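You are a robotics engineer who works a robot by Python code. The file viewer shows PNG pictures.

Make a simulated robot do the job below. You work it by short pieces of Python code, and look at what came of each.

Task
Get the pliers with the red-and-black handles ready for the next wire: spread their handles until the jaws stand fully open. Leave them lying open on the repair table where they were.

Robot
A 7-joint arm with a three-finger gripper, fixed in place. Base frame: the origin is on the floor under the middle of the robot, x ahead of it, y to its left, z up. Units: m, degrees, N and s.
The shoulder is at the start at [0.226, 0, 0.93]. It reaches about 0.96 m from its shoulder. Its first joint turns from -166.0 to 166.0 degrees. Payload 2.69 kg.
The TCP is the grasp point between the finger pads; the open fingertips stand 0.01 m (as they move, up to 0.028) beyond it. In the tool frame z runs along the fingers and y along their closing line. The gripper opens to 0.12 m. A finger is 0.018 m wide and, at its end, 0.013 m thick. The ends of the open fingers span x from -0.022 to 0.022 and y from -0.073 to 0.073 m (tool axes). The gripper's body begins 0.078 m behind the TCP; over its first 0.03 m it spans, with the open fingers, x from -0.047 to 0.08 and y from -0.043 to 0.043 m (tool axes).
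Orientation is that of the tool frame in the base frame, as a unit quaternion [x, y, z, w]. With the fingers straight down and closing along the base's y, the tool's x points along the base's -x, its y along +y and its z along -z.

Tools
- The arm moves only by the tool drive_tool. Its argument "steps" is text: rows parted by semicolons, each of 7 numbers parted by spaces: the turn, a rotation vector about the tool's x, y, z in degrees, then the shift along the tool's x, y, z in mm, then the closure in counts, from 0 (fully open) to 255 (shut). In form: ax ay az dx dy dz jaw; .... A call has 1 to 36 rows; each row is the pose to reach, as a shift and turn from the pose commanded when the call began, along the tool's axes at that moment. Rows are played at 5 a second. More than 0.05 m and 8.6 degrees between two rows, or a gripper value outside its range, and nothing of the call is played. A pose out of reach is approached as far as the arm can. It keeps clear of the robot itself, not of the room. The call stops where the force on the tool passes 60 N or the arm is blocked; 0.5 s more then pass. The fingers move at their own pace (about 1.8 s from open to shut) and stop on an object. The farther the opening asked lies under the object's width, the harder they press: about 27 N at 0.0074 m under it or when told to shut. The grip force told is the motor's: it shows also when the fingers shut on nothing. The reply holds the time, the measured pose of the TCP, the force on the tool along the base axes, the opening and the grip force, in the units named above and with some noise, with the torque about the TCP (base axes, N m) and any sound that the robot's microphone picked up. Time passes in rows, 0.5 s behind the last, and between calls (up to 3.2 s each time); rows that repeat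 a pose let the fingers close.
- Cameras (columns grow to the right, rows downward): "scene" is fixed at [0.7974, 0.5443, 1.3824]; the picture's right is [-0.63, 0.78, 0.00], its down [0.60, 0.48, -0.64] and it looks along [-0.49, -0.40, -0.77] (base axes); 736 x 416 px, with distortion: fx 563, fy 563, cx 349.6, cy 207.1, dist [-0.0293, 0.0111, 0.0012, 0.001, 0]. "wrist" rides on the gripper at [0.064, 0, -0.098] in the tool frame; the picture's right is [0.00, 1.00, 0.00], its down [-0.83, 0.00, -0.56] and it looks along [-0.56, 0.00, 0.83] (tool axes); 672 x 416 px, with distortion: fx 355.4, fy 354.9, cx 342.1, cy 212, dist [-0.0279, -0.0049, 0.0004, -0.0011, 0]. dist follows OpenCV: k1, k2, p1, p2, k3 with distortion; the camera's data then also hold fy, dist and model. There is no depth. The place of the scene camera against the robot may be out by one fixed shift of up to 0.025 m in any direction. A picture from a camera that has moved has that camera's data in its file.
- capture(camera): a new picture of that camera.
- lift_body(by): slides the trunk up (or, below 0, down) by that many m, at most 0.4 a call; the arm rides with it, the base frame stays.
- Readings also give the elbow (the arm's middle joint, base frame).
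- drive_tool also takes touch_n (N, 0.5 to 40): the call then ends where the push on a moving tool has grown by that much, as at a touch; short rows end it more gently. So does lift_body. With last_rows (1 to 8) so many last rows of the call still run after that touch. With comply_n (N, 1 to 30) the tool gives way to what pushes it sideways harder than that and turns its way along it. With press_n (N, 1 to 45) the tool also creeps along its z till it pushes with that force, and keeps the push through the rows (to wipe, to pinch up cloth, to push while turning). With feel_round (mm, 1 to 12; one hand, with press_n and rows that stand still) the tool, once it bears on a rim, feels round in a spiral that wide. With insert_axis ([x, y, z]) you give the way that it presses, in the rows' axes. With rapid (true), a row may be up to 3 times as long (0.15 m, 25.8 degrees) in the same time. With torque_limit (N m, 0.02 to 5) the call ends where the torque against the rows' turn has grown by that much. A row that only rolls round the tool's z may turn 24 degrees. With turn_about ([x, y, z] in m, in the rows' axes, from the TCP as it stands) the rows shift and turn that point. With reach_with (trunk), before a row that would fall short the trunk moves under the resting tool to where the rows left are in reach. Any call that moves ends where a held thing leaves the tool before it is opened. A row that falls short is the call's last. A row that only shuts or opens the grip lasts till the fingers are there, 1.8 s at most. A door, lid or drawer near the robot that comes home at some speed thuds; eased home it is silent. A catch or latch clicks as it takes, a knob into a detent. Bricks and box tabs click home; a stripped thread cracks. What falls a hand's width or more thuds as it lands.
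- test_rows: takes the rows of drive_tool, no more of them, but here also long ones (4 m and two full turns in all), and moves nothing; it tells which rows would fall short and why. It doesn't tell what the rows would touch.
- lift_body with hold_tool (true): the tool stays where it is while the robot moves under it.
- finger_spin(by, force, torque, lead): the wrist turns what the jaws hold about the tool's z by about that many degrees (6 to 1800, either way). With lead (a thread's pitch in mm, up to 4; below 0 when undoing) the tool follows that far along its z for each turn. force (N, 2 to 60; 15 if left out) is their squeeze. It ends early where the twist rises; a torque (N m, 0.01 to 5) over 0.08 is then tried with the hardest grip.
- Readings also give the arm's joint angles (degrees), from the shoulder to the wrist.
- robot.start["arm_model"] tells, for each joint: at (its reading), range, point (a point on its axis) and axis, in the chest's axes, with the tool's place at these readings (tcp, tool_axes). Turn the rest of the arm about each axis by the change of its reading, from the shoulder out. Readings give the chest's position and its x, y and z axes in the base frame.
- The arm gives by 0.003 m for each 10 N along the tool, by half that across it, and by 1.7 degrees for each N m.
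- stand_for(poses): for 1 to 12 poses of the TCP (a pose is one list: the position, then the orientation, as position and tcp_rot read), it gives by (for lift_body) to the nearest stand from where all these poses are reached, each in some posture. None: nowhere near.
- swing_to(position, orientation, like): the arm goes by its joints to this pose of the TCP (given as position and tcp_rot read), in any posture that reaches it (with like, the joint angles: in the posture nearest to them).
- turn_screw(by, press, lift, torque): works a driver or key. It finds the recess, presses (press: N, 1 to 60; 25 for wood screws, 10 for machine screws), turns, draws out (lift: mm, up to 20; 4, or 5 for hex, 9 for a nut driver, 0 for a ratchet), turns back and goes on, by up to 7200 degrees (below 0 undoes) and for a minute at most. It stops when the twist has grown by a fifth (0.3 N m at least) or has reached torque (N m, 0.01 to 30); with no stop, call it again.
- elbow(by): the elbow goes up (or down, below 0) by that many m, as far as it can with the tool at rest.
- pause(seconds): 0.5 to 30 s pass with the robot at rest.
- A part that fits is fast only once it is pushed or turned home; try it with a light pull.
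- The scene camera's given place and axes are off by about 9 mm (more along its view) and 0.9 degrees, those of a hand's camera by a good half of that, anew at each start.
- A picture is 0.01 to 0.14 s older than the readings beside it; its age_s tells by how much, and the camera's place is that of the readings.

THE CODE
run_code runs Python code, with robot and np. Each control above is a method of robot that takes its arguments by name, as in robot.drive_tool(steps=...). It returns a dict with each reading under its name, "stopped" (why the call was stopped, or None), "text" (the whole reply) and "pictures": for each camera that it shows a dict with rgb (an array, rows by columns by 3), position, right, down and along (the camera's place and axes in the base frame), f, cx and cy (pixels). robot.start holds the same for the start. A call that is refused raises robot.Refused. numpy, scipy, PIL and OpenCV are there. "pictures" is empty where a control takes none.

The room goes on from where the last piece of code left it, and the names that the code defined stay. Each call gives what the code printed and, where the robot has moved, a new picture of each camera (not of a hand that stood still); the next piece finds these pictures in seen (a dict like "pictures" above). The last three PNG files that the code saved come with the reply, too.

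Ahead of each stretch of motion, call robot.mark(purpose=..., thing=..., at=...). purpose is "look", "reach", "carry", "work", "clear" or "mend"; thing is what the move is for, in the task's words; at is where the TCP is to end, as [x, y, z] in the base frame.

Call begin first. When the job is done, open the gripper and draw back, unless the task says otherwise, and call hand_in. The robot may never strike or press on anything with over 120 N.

Request:
begin()

```text
The code runs in /workdir/runs/start0.
clock: 0.0
position: [0.2485, 0.3895, 0.9873]
tcp_rot: [-0.002, 1.0, 0.0, -0.001]
contact_force: [-0.7, -0.1, 0.2]
wrist_torque: [0.02, -0.02, 0.02]
width: 0.1203
finger_force: 0.0
joint angles: [-24.4, 115.8, -61.7, 106.6, -55.8, 106.4, -37.4]
elbow: [0.5019, 0.1596, 1.1033]
trunk travel left (down, up): [-0.507, 0.106]
chest position: [0.1266, 0.0006, 0.9302]
chest axes: [[1.0, 0.0, 0.0], [0.0, 1.0, 0.0], [0.0, 0.0, 1.0]]
at 0 s; pictures: scene, wrist
```

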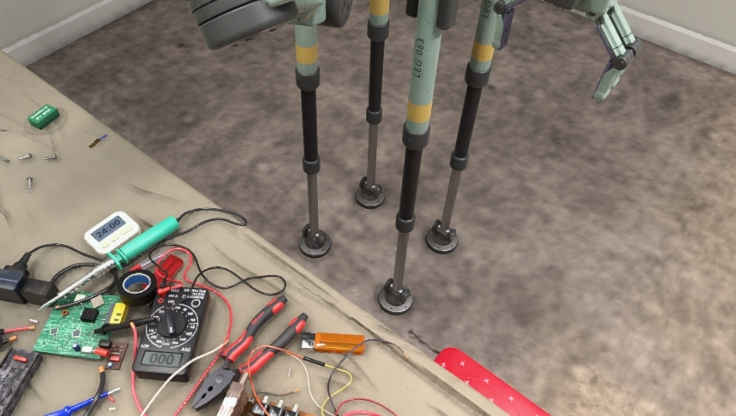

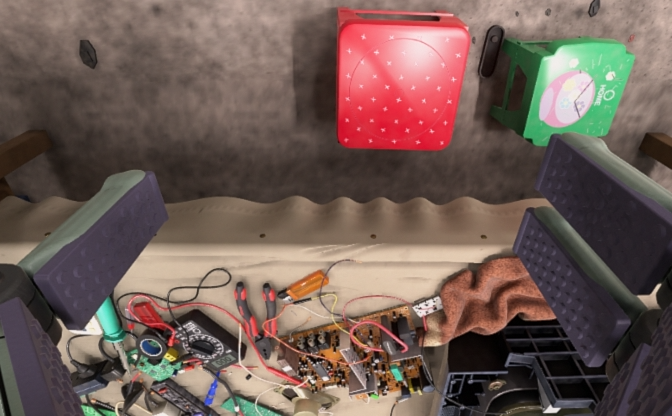

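```python
from PIL import Image
import cv2
s=robot.start
print({k:v for k,v in s.items() if k not in('pictures','text')})
for k,p in s['pictures'].items():
    print(k,{a:b for a,b in p.items() if a!='rgb'})
def crop(p,box,sc,name):
    im=Image.fromarray(np.asarray(p['rgb']).astype(np.uint8)).crop(box)
    im=im.resize((im.width*sc,im.height*sc),Image.BICUBIC); im.save(name)
crop(s['pictures']['scene'],(160,260,400,416),5,'a.png')
crop(s['pictures']['wrist'],(190,250,370,416),6,'b.png')
```

```text
{'stopped': None, 'clock': 0.0, 'position': [0.2485, 0.3895, 0.9873], 'tcp_rot': [-0.002, 1.0, 0.0, -0.001], 'contact_force': [-0.7, -0.1, 0.2], 'wrist_torque': [0.02, -0.02, 0.02], 'width': 0.1203, 'finger_force': 0.0, 'joint angles': [-24.4, 115.8, -61.7, 106.6, -55.8, 106.4, -37.4], 'elbow': [0.5019, 0.1596, 1.1033], 'trunk travel left (down, up)': [-0.507, 0.106], 'chest position': [0.1266, 0.0006, 0.9302], 'chest axes': [[1.0, 0.0, 0.0], [0.0, 1.0, 0.0], [0.0, 0.0, 1.0]], 'arm_model': {'at': [-24.37, 115.79, -61.71, 106.6, -55.79, 106.37, -37.41], 'range': [[-164.0, 164.0], [-66.0, 124.0], [-147.0, 147.0], [2.0, 147.0], [-164.0, 164.0], [-115.0, 115.0], [-172.0, 172.0]], 'point': [[0.1, 0.0, 0.1], [0.1, 0.0, 0.0], [0.1886, 0.0401, 0.047], [0.3758, 0.1591, 0.1717], [0.3101, 0.2458, 0.2235], [0.1235, 0.388, 0.2932], [0.1233, 0.3881, 0.2232]], 'axis': [[0.0, 0.0, -1.0], [0.4126, -0.9109, 0.0], [0.8202, 0.3715, 0.4351], [-0.1534, -0.5898, 0.7928], [-0.7625, 0.581, 0.2847], [-0.606, -0.7954, 0.0002], [-0.0025, 0.0016, -1.0]], 'slides': [False, False, False, False, False, False, False], 'tcp': [0.1229, 0.3884, 0.0578], 'tool_axes': [[-1.0, -0.0019, 0.0025], [-0.0018, 1.0, 0.0016], [-0.0025, 0.0016, -1.0]]}}
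scene {'position': array([0.7974, 0.5443, 1.3824]), 'right': array([-0.627,  0.779,  0.   ]), 'down': array([ 0.6016,  0.4842, -0.6353]), 'along': array([-0.4949, -0.3983, -0.7723]), 'f': 563.0, 'cx': 349.6, 'cy': 207.1, 'fy': 563.0, 'dist': array([-0.0293,  0.0111,  0.0012,  0.001 ,  0.    ]), 'model': 'radial', 'age_s': 0.132}
wrist {'position': array([0.1837, 0.387 , 1.0843]), 'right': array([-0.0057,  1.    ,  0.0027]), 'down': array([0.8327, 0.0033, 0.5538]), 'along': array([ 0.5537,  0.0054, -0.8327]), 'f': 355.4, 'cx': 342.1, 'cy': 212.0, 'fy': 354.9, 'dist': array([-0.0279, -0.0049,  0.0004, -0.0011,  0.    ]), 'model': 'radial', 'age_s': 0.116}
at 0 s; pictures: a.png, b.png
```

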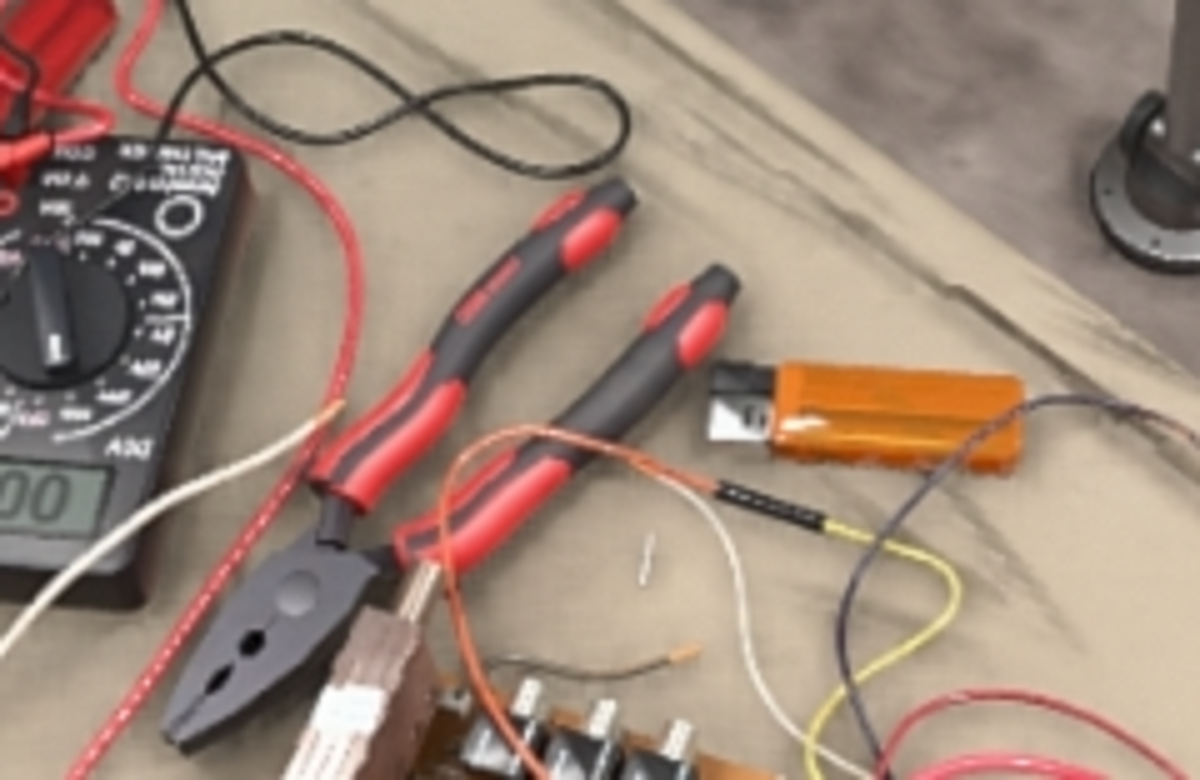

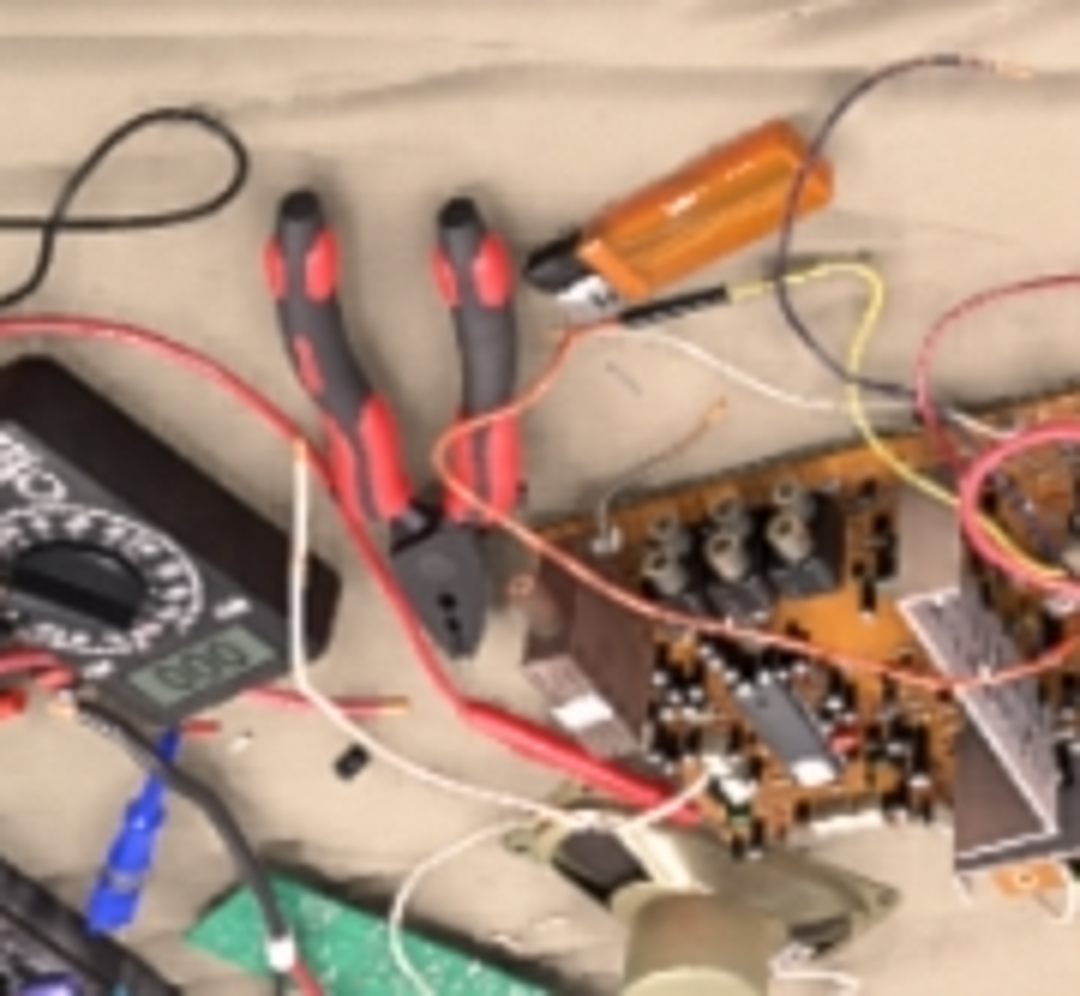

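```python
def KD(p):
    return np.array([[p['f'],0,p['cx']],[0,p.get('fy',p['f']),p['cy']],[0,0,1]]),np.array(p['dist'],float)
def Rm(p): return np.array([p['right'],p['down'],p['along']]).T
def ray(p,uv):
    K,D=KD(p); n=cv2.undistortPoints(np.array([[uv]],float),K,D)[0,0]
    d=Rm(p)@np.array([n[0],n[1],1]); return np.array(p['position']),d/np.linalg.norm(d)
def proj(p,X):
    K,D=KD(p); X=np.atleast_2d(X); c=(X-np.array(p['position']))@Rm(p)
    return cv2.projectPoints(c.astype(float),np.zeros(3),np.zeros(3),K,D)[0][:,0]
def tri(*rs):
    A=np.zeros((3,3));b=np.zeros(3)
    for o,d in rs:
        M=np.eye(3)-np.outer(d,d);A+=M;b+=M@o
    X=np.linalg.solve(A,b)
    return X,[np.linalg.norm(np.cross(X-o,d)) for o,d in rs]
def onz(p,uv,z):
    o,d=ray(p,uv); return o+d*(z-o[2])/d[2]
S0=s['pictures']['scene'];W0=s['pictures']['wrist']
sa=lambda x,y:(160+x/5-.5,260+y/5-.5)
wb=lambda x,y:(190+x/6-.5,250+y/6-.5)
pts={'Ltip':((620,192),(298,205)),'Rtip':((722,280),(458,212)),'pivot':((296,590),(440,568)),'hole':((252,642),(447,602)),'jawtip':((178,735),(460,655)),'lighterFar':((1022,380),(780,120)),'knob':((50,310),(75,590)),'whiteEnd':((343,402),(302,440)),'wireEnd':((698,652),(722,402)),'shrinkA':((718,488),(622,318)),'shrinkB':((825,523),(728,294)),'loop':((628,120),(205,113)),'lcd':((45,505),(205,668)),'nail':((648,560),(622,375))}
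np.set_printoptions(precision=4,suppress=True)
for k,(a,b) in pts.items():
    print(k,*tri(ray(S0,sa(*a)),ray(W0,wb(*b))))
```

```text
Ltip [0.5523 0.2378 0.7194] [np.float64(0.005040982799075063), np.float64(0.005040982799075109)]
Rtip [0.5544 0.2762 0.719 ] [np.float64(0.004631134911576089), np.float64(0.00463113491157611)]
pivot [0.6845 0.2559 0.7251] [np.float64(0.006093654553179208), np.float64(0.006093654553179152)]
hole [0.7    0.2565 0.7246] [np.float64(0.005530675474944986), np.float64(0.005530675474944979)]
jawtip [0.7262 0.2578 0.723 ] [np.float64(0.004452296875438425), np.float64(0.0044522968754383795)]
lighterFar [0.5261 0.3542 0.7167] [np.float64(0.004328324994091308), np.float64(0.004328324994091433)]
knob [0.6765 0.1612 0.7397] [np.float64(0.007551480874992018), np.float64(0.007551480874992073)]
whiteEnd [0.6413 0.2239 0.717 ] [np.float64(0.005410327812237066), np.float64(0.005410327812237033)]
wireEnd [0.6309 0.3357 0.7116] [np.float64(0.0042681583886407595), np.float64(0.004268158388640714)]
shrinkA [0.5968 0.3121 0.7137] [np.float64(0.004401638913605188), np.float64(0.004401638913605115)]
shrinkB [0.587  0.3393 0.7145] [np.float64(0.0043832567160149785), np.float64(0.00438325671601491)]
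loop [0.5307 0.2182 0.7102] [np.float64(0.0037779701896042406), np.float64(0.003777970189604211)]
lcd [0.7106 0.194  0.7372] [np.float64(0.0024502828537959886), np.float64(0.002450282853795987)]
nail [0.6212 0.3101 0.7111] [np.float64(0.004270009445083297), np.float64(0.004270009445083376)]
at 0 s; pictures: none, as the robot has not moved
```

```python
def ortho(p,z,name,x0=0.48,x1=0.78,y0=0.10,y1=0.40,sc=3200,draw=None):
    H=int((x1-x0)*sc);W=int((y1-y0)*sc)
    xs,ys=np.meshgrid(x0+np.arange(H)/sc,y0+np.arange(W)/sc,indexing='ij')
    X=np.stack([xs,ys,np.full_like(xs,z)],-1).reshape(-1,3)
    c=(X-np.array(p['position']))@Rm(p);K,D=KD(p)
    x=c[:,0]/c[:,2];y=c[:,1]/c[:,2];r2=x*x+y*y;k=1+D[0]*r2+D[1]*r2*r2
    u=K[0,0]*(x*k+2*D[2]*x*y+D[3]*(r2+2*x*x))+K[0,2];v=K[1,1]*(y*k+D[2]*(r2+2*y*y)+2*D[3]*x*y)+K[1,2]
    im=cv2.remap(np.asarray(p['rgb']).astype(np.uint8),u.reshape(H,W).astype(np.float32),v.reshape(H,W).astype(np.float32),cv2.INTER_CUBIC)
    ov=im.copy()
    for x in np.arange(np.ceil(x0*50)/50,x1,0.02):
        r=int((x-x0)*sc);cv2.line(ov,(0,r),(W,r),(0,0,255),1);cv2.putText(im,'%.2f'%x,(0,r),0,0.45,(0,0,255),1);cv2.putText(ov,'%.2f'%x,(0,r),0,0.45,(0,0,255),1)
    for y in np.arange(np.ceil(y0*50)/50,y1,0.02):
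        r=int((y-y0)*sc);cv2.line(ov,(r,0),(r,H),(0,0,255),1);cv2.putText(im,'%.2f'%y,(r,12),0,0.45,(0,0,255),1);cv2.putText(ov,'%.2f'%y,(r,12),0,0.45,(0,0,255),1)
    im=cv2.addWeighted(im,.7,ov,.3,0)
    if draw: draw(im,lambda P:(int(round((P[1]-y0)*sc)),int(round((P[0]-x0)*sc))))
    Image.fromarray(im).save(name); return im
ortho(S0,0.718,'a.png');ortho(W0,0.718,'b.png');
crop(S0,(470,0,680,130),5,'c.png')
```

```text
at 0 s; pictures: a.png, b.png, c.png
```

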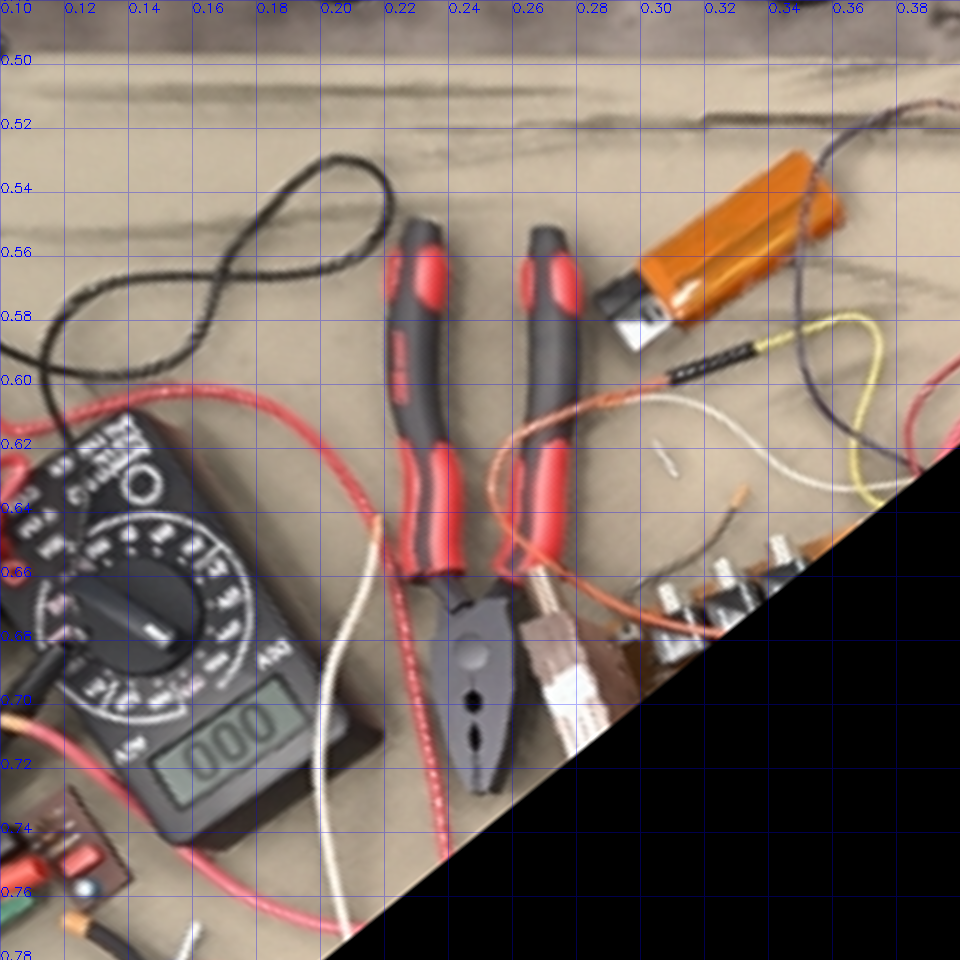

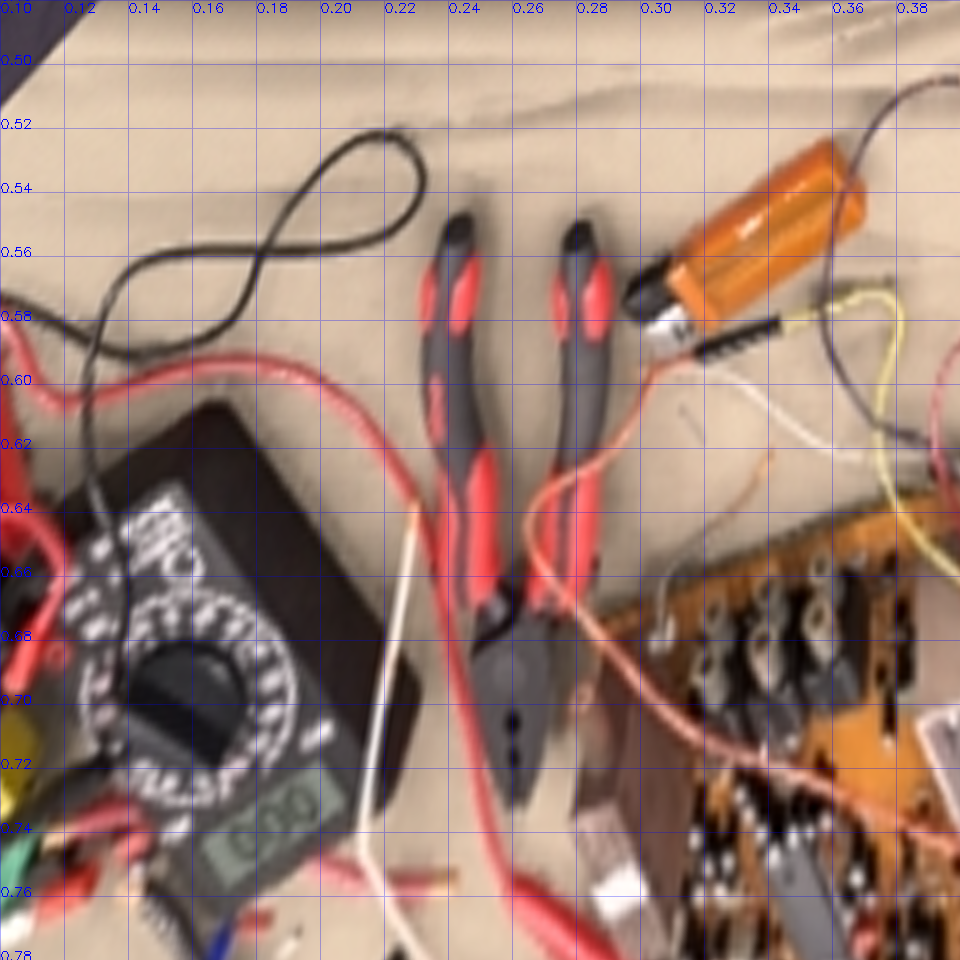

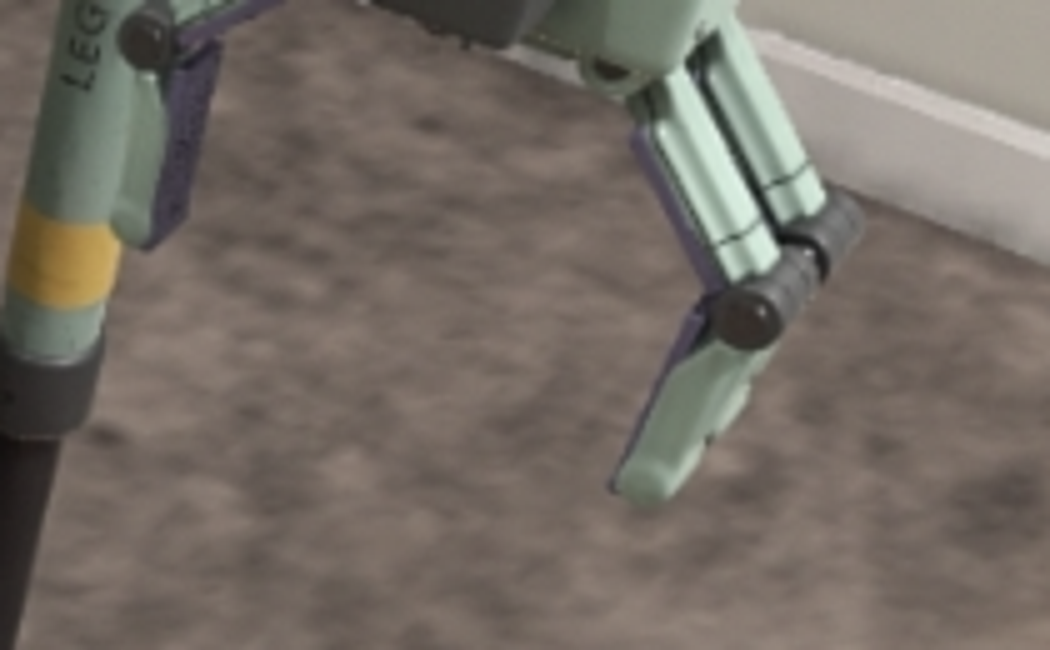

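```python
from scipy.spatial.transform import Rotation as Rot, Slerp
Rdown=Rot.from_quat([0,1,0,0])
cmd={'p':np.array(s['position']),'R':Rot.from_quat(s['tcp_rot'])}
def mkrows(poses):
    out=[]
    for p,R,j in poses:
        rv=(cmd['R'].inv()*R).as_rotvec(degrees=True); d=cmd['R'].inv().apply(np.array(p)-cmd['p'])*1000
        out.append(' '.join('%.3f'%v for v in [*rv,*d])+' %d'%round(j))
    return '; '.join(out)
log=[]
def show(r):
    print({k:v for k,v in r.items() if k not in('pictures','text','chest axes')})
def go(poses,**kw):
    r=robot.drive_tool(steps=mkrows(poses),**kw); log.append(r)
    if r['stopped'] is None: cmd['p']=np.array(poses[-1][0]);cmd['R']=poses[-1][1]
    else: cmd['p']=np.array(r['position']);cmd['R']=Rot.from_quat(r['tcp_rot'])
    show(r); return r
def yawR(a): return Rot.from_euler('z',a,degrees=True)*Rdown
P0=cmd['p'].copy();P2=np.array([0.562,0.261,0.825]);P1=np.array([0.50,0.285,0.95])
N=14;poses=[]
sl=Slerp([0,1],Rot.concatenate([cmd['R'],yawR(0)]))
for i in range(1,N+1):
    t=i/N;u=t*t*(3-2*t)
    poses.append(((1-u)**2*P0+2*u*(1-u)*P1+u*u*P2,sl(u),120*u))
print(np.linalg.norm(np.diff([P0]+[p[0] for p in poses],axis=0),axis=1))
print(robot.test_rows(steps=mkrows(poses+[(np.array([0.573,0.259,0.73]),yawR(0),255),(np.array([0.58,0.22,0.725]),yawR(20),100)]))['text'])
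```

```text
[0.008  0.0219 0.0324 0.0393 0.0428 0.0434 0.0417 0.0384 0.034  0.0291
 0.0239 0.0181 0.0116 0.0041]
every row is in reach
at 0 s; pictures: scene, wrist
```

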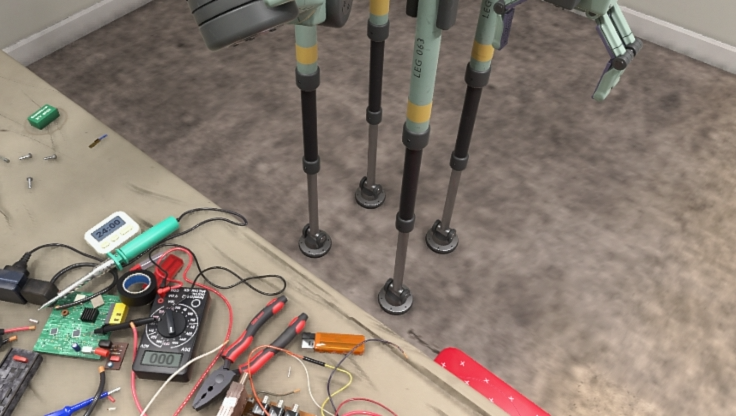

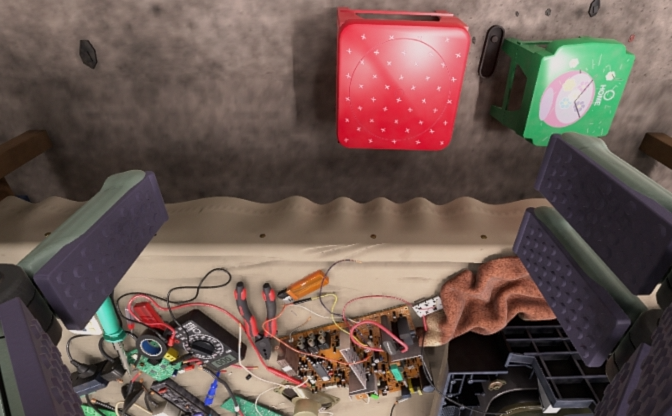

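```python
robot.mark(purpose='reach',thing='pliers with the red-and-black handles',at=P2.tolist())
r1=go(poses)
```

```text
{'stopped': None, 'clock': 3.3, 'position': [0.5627, 0.2594, 0.8241], 'tcp_rot': [-0.001, 1.0, 0.0, -0.001], 'contact_force': [-0.9, 0.4, -0.1], 'wrist_torque': [-0.02, 0.02, 0.02], 'width': 0.0644, 'finger_force': 0.0, 'joint angles': [22.0, 101.9, -77.1, 115.4, -73.6, 96.1, -84.3], 'elbow': [0.5631, -0.098, 1.0128], "joints allow a turn about the tool's z of": [260.0, -90.0], 'trunk travel left (down, up)': [-0.507, 0.106], 'chest position': [0.1266, 0.0006, 0.9297]}
at 3 s; pictures: scene, wrist
```

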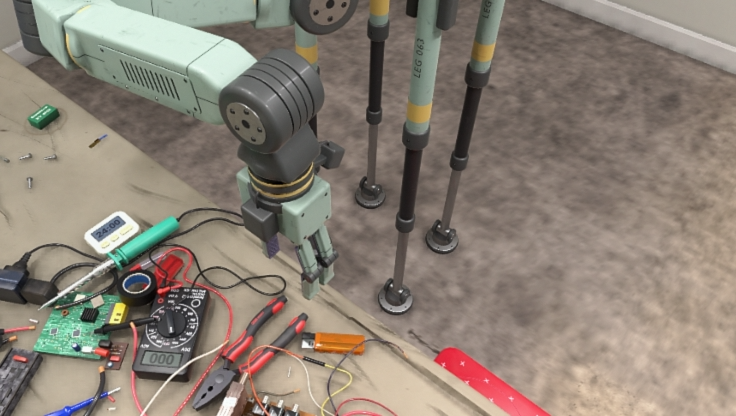

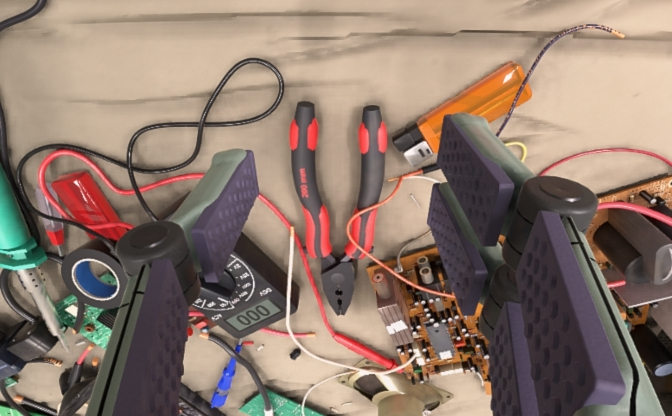

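```python
W1=seen['wrist'];S1=seen['scene']
print({a:b for a,b in W1.items() if a!='rgb'})
crop(W1,(230,80,470,340),5,'a.png')
crop(W0,(215,260,335,380),10,'b.png')
crop(S1,(230,190,380,340),7,'c.png')
```

```text
{'position': array([0.4989, 0.2578, 0.9238]), 'right': array([-0.0049,  1.    ,  0.0028]), 'down': array([0.8316, 0.0025, 0.5553]), 'along': array([ 0.5553,  0.0051, -0.8316]), 'f': 355.4, 'cx': 342.1, 'cy': 212.0, 'fy': 354.9, 'dist': array([-0.0279, -0.0049,  0.0004, -0.0011,  0.    ]), 'model': 'radial', 'age_s': 0.118}
at 3 s; pictures: a.png, b.png, c.png
```

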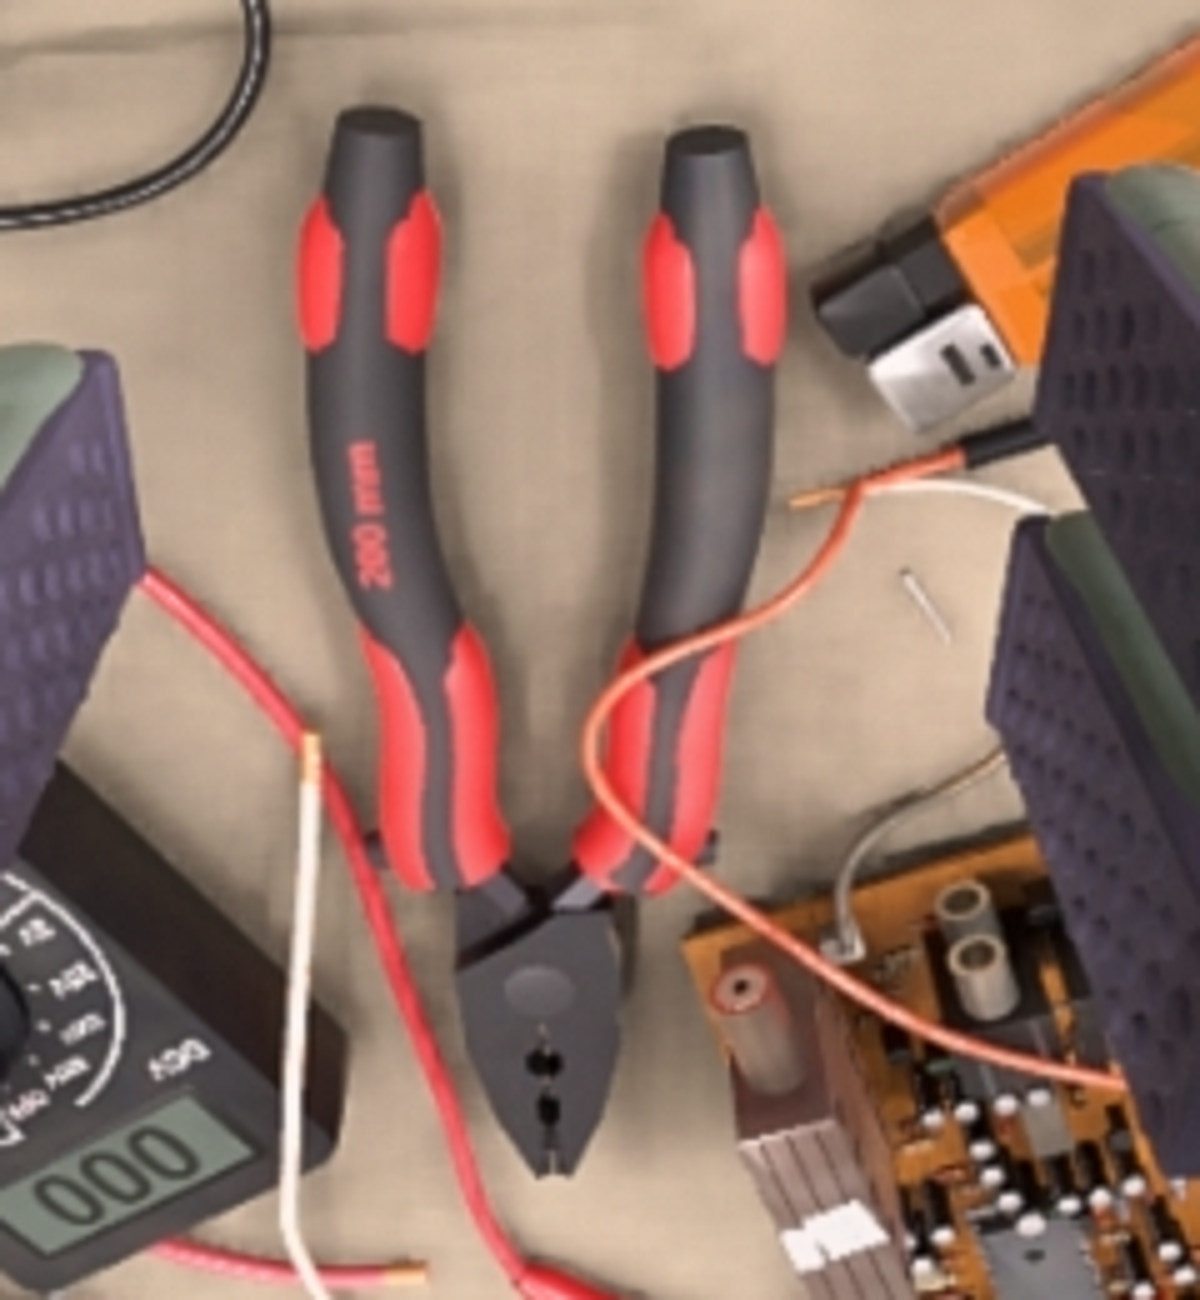

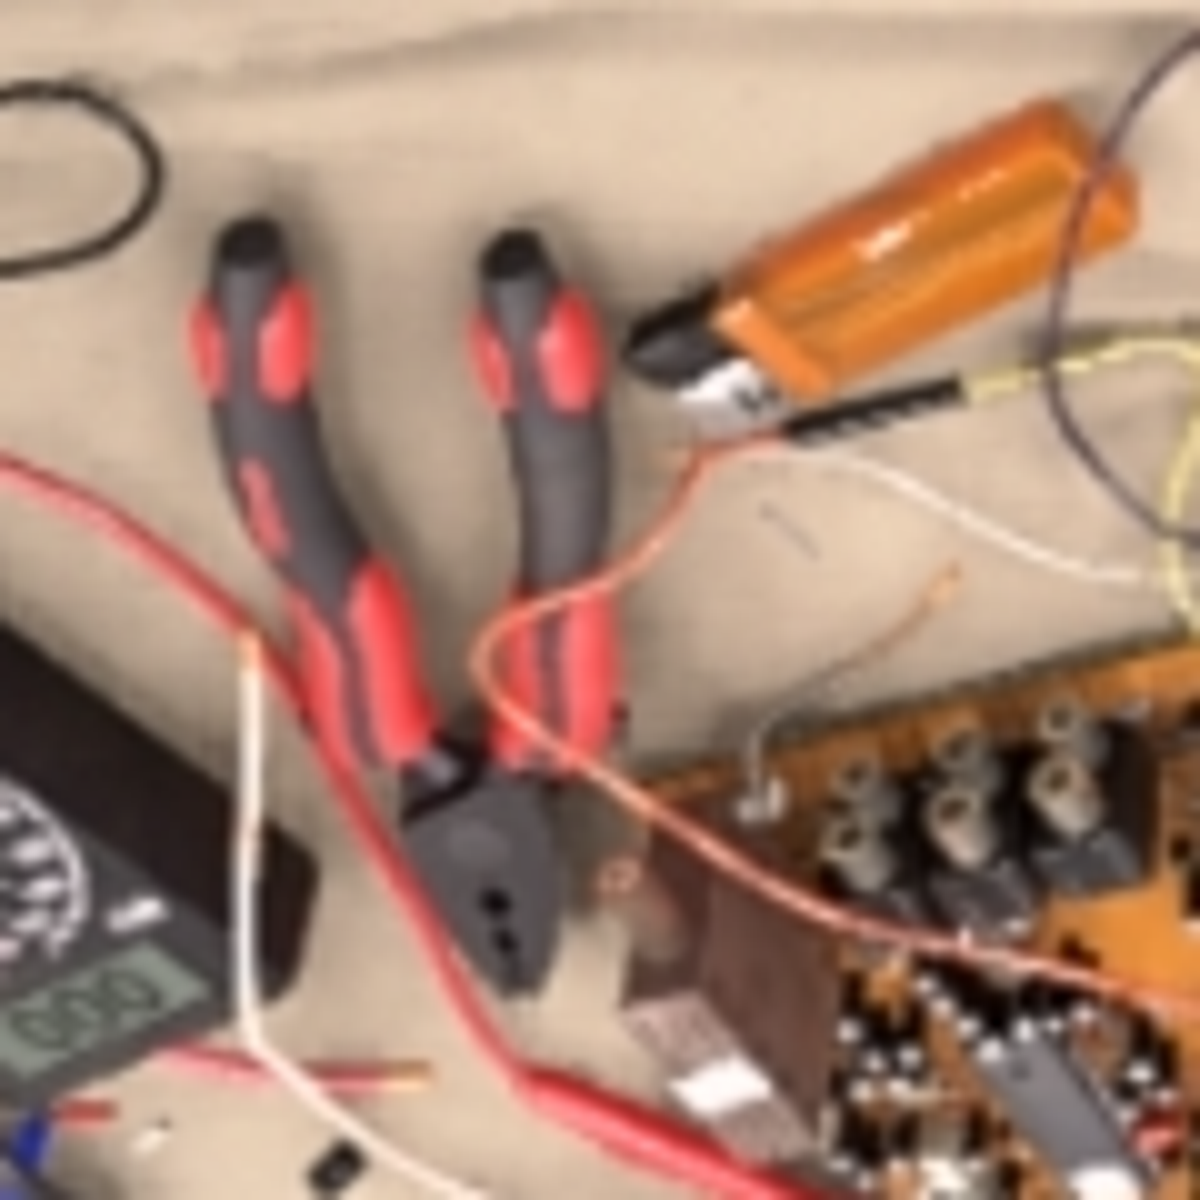

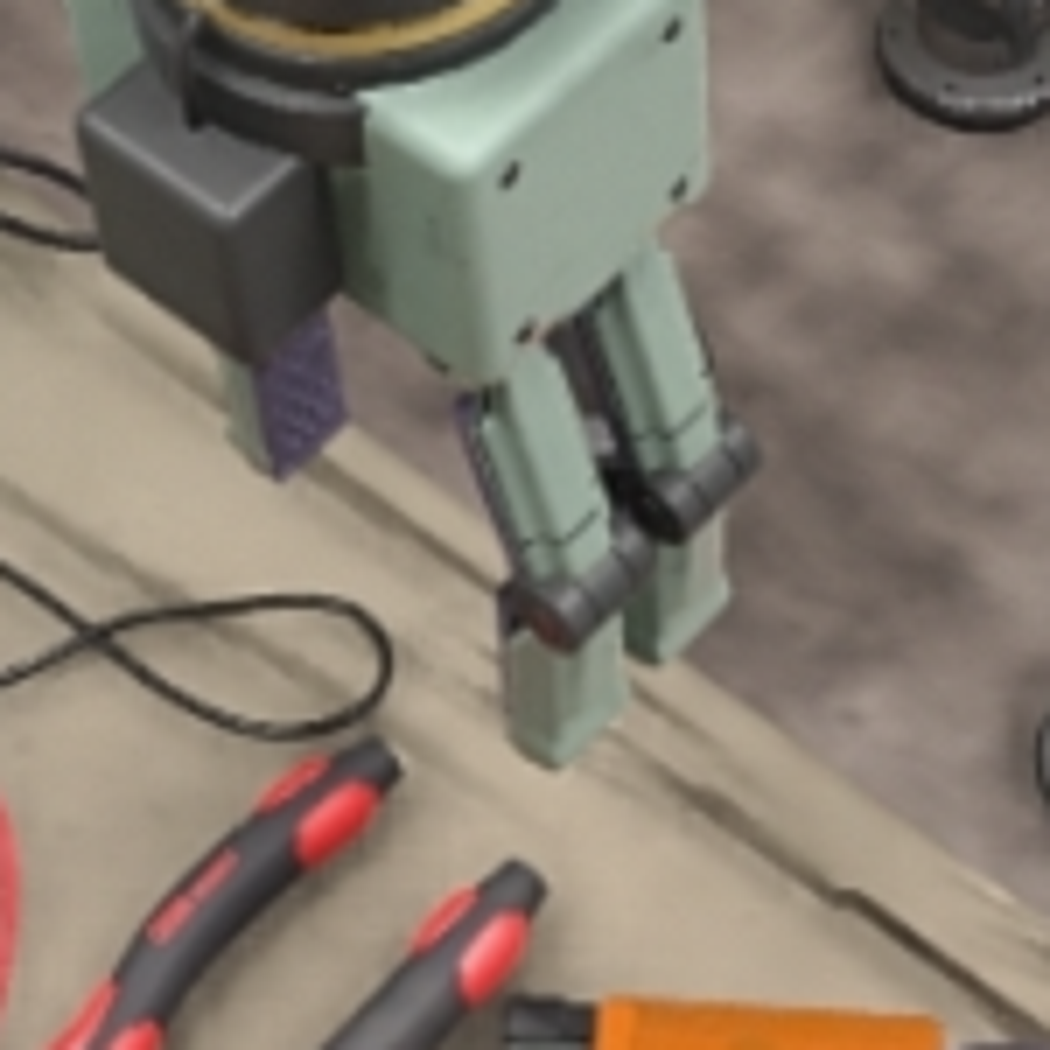

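```python
from scipy.optimize import least_squares
w1=lambda x,y:(230+x/5-.5,80+y/5-.5)
w0=lambda x,y:(215+x/10-.5,260+y/10-.5)
s1=lambda x,y:(230+x/7-.5,190+y/7-.5)
F={'Lend':dict(W1=w1(379,120),W0=w0(250,243)),
'Rend':dict(W1=w1(708,140),W0=w0(514,255)),
'pivot':dict(W1=w1(540,988),W0=w0(478,842),S0=sa(297,591)),
'hole1':dict(W1=w1(544,1062),W0=w0(495,903),S0=sa(252,642)),
'hole2':dict(W1=w1(547,1108),W0=w0(504,942),S0=sa(219,679)),
'whiteEnd':dict(W1=w1(311,735),W0=w0(250,632),S0=sa(344,402)),
'shrinkA':dict(W1=w1(963,455),W0=w0(787,433),S0=sa(718,488)),
'nailA':dict(W1=w1(905,571),W0=w0(765,510),S0=sa(652,535)),
'nailB':dict(W1=w1(950,640),W0=w0(818,555),S0=sa(644,586)),
'redEnd':dict(W1=w1(428,1274),W0=w0(432,1077)),
'cap':dict(W1=w1(741,987),W0=w0(618,877)),
'rca1':dict(W1=w1(962,900),W0=w0(858,777)),
'rca2':dict(W1=w1(978,955),W0=w0(850,838)),
'text':dict(W1=w1(368,514),W0=w0(263,508),S0=sa(488,290)),
'lighterC':dict(W1=w1(868,368),W0=w0(678,395),S0=sa(710,398)),
'Lred':dict(W1=w1(468,622),W0=w0(375,558)),
'orangeApex':dict(W1=w1(592,745),W0=w0(480,660)),
}
cams={'W0':W0,'W1':W1,'S0':S0,'S1':S1}
tool={'0':(np.array(s['position']),Rot.from_quat(s['tcp_rot'])),'1':(np.array(r1['position']),Rot.from_quat(r1['tcp_rot']))}
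def adj(p,e):
    R=Rm(p);q=dict(p);q['position']=np.array(p['position'])+R@e[:3];R2=R@Rot.from_rotvec(e[3:]).as_matrix()
    q['right'],q['down'],q['along']=R2.T;return q
G=[('W1',(.009,-.0322),w1(113,351)),('W1',(-.009,-.0322),w1(146,575)),('W1',(.022,.0322),w1(1072,174)),('W1',(.004,.0322),w1(1033,412)),('W1',(-.004,.0322),w1(1017,519)),('W1',(-.022,.0322),w1(987,718)),
('W0',(.009,-.0601),(153,170)),('W0',(-.009,-.0601),(168,216)),('W0',(.022,.0601),(552,133)),('W0',(.004,.0601),(535,188)),('W0',(-.004,.0601),(527,208)),('W0',(-.022,.0601),(513,250)),
('S1',(-.009,-.0322),s1(281,481)),('S1',(.009,-.0322),s1(349,416)),('S0',(-.009,-.0601),(470+153/5-.5,249/5-.5)),('S0',(-.022,.0601),(470+609/5-.5,490/5-.5))]
names=list(F)
X0=np.array([tri(*[ray(cams[c],uv) for c,uv in F[n].items() if c[0]=='W'])[0] for n in names])
def res(v):
    ew,es,d=v[:6],v[6:12],v[12:14];X=v[14:].reshape(-1,3)
    C={k:adj(p,ew if k[0]=='W' else es) for k,p in cams.items()}
    r=[]
    for n,x in zip(names,X):
        for c,uv in F[n].items(): r+=list((proj(C[c],x)[0]-uv)/0.6)
    for c,(x,y),uv in G:
        p,R=tool[c[1]];r+=list((proj(C[c],p+R.apply([x,y,d[int(c[1])]]))[0]-uv)/1.5)
    r+=list(ew[:3]/.003)+list(ew[3:]/np.radians(.35))+list(es[:3]/.012)+list(es[3:]/np.radians(.6))+[(d[0]-.01)/.001,(d[1]-.026)/.004]
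    return np.array(r)
sol=least_squares(res,np.r_[np.zeros(12),.01,.026,X0.ravel()],x_scale=1e-3,loss='soft_l1')
v=sol.x;ew,es=v[:6],v[6:12]
print(ew[:3],np.degrees(ew[3:]),es[:3],np.degrees(es[3:]),v[12:14]);print(np.round(res(v),1))
sd=np.sqrt(np.diag(np.linalg.inv(sol.jac.T@sol.jac)))
for n,a,b,c in zip(names,X0,v[14:].reshape(-1,3),sd[14:].reshape(-1,3)):print(n,a,b,c)
```

```text
[ 0.0019 -0.0018  0.0095] [-0.8048 -0.6997 -0.3487] [-0.003   0.0104 -0.0045] [-0.524  -0.3757 -0.2079] [0.0098 0.0212]
[ 0.1  0.  -0.2 -0.1  0.   0.  -0.1 -0.1 -0.5  0.2  0.   0.1  0.9  0.4
 -0.1  0.  -0.2  0.   0.2  0.1 -0.1  0.1  0.1 -0.1  0.1  0.   0.3 -0.2
 -0.   0.1 -0.7 -0.3  0.  -0.2  0.2  0.3 -0.3  0.   0.2 -0.   0.  -0.2
 -0.4 -0.1  0.2 -0.3  0.1  0.4 -0.5 -0.  -0.  -0.   0.   0.   0.   0.
 -0.  -0.1  0.1  0.2 -0.2 -0.4  0.   0.1 -0.1 -0.1 -0.  -0.1  0.1  0.1
 -0.   0.  -0.1  0.  -0.5  0.2  0.7  0.4  0.   0.  -0.1 -0.1 -0.3 -0.2
  0.7  0.6 -1.4 -0.6 -1.1 -0.7  0.4 -1.   0.1  0.8  0.  -0.2 -0.4 -0.1
  1.3  0.9  1.6  1.4  0.5  0.8 -0.4 -0.5  0.1  0.  -0.4 -0.4  0.1 -0.5
  0.3 -0.6  0.1  0.3 -0.1 -0.3  0.6 -0.6  3.2 -2.3 -2.  -1.  -0.3  0.9
 -0.4 -0.9 -0.6 -0.3 -0.2 -1.2]
Lend [0.5652 0.2368 0.7041] [0.5677 0.2363 0.709 ] [0.0008 0.0006 0.0024]
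Rend [0.567  0.2769 0.7048] [0.5699 0.2748 0.7085] [0.0008 0.0006 0.0022]
pivot [0.7115 0.2547 0.7032] [0.7018 0.2544 0.7155] [0.0014 0.0006 0.002 ]
hole1 [0.7296 0.2553 0.7028] [0.7178 0.2552 0.716 ] [0.0014 0.0005 0.002 ]
hole2 [0.7403 0.2558 0.7034] [0.7289 0.2556 0.7159] [0.0014 0.0005 0.002 ]
whiteEnd [0.667  0.2191 0.6934] [0.6586 0.2213 0.7074] [0.0013 0.0006 0.0022]
shrinkA [0.6123 0.3145 0.6996] [0.6137 0.3112 0.7037] [0.0008 0.0007 0.0019]
nailA [0.6328 0.3091 0.6973] [0.6331 0.3059 0.702 ] [0.0009 0.0006 0.002 ]
nailB [0.6448 0.3171 0.6968] [0.6443 0.3136 0.7023] [0.001  0.0007 0.0019]
redEnd [0.8087 0.231  0.6865] [0.7886 0.2328 0.7044] [0.0065 0.001  0.005 ]
cap [0.6862 0.2851 0.7285] [0.6805 0.2832 0.7362] [0.0026 0.0006 0.0029]
rca1 [0.6861 0.3221 0.7091] [0.6839 0.3185 0.7141] [0.0022 0.0008 0.0027]
rca2 [0.6858 0.3221 0.7216] [0.6836 0.3186 0.7262] [0.0022 0.0008 0.0025]
text [0.6178 0.2324 0.7092] [0.6152 0.2332 0.7184] [0.001  0.0005 0.0021]
lighterC [0.597  0.2992 0.7052] [0.5983 0.2961 0.71  ] [0.0008 0.0006 0.002 ]
Lred [0.6417 0.2449 0.699 ] [0.6378 0.2448 0.7088] [0.0019 0.0006 0.003 ]
orangeApex [0.6568 0.2626 0.7081] [0.6523 0.262  0.7175] [0.0025 0.0005 0.0034]
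at 3 s; pictures: none, as the robot has not moved
```

```python
def multi(lst,name):
    ims=[Image.fromarray(np.asarray(p['rgb']).astype(np.uint8)).crop(b).resize(((b[2]-b[0])*sc,(b[3]-b[1])*sc),Image.BICUBIC) for p,b,sc in lst]
    o=Image.new('RGB',(sum(i.width for i in ims),max(i.height for i in ims)));x=0
    for i in ims:o.paste(i,(x,0));x+=i.width
    o.save(name)
multi([(W0,(0,120,180,380),4),(W0,(492,120,672,380),4)],'a.png')
multi([(W1,(100,100,280,330),4),(W1,(420,100,620,330),4)],'b.png')
```

```text
at 3 s; pictures: a.png, b.png
```

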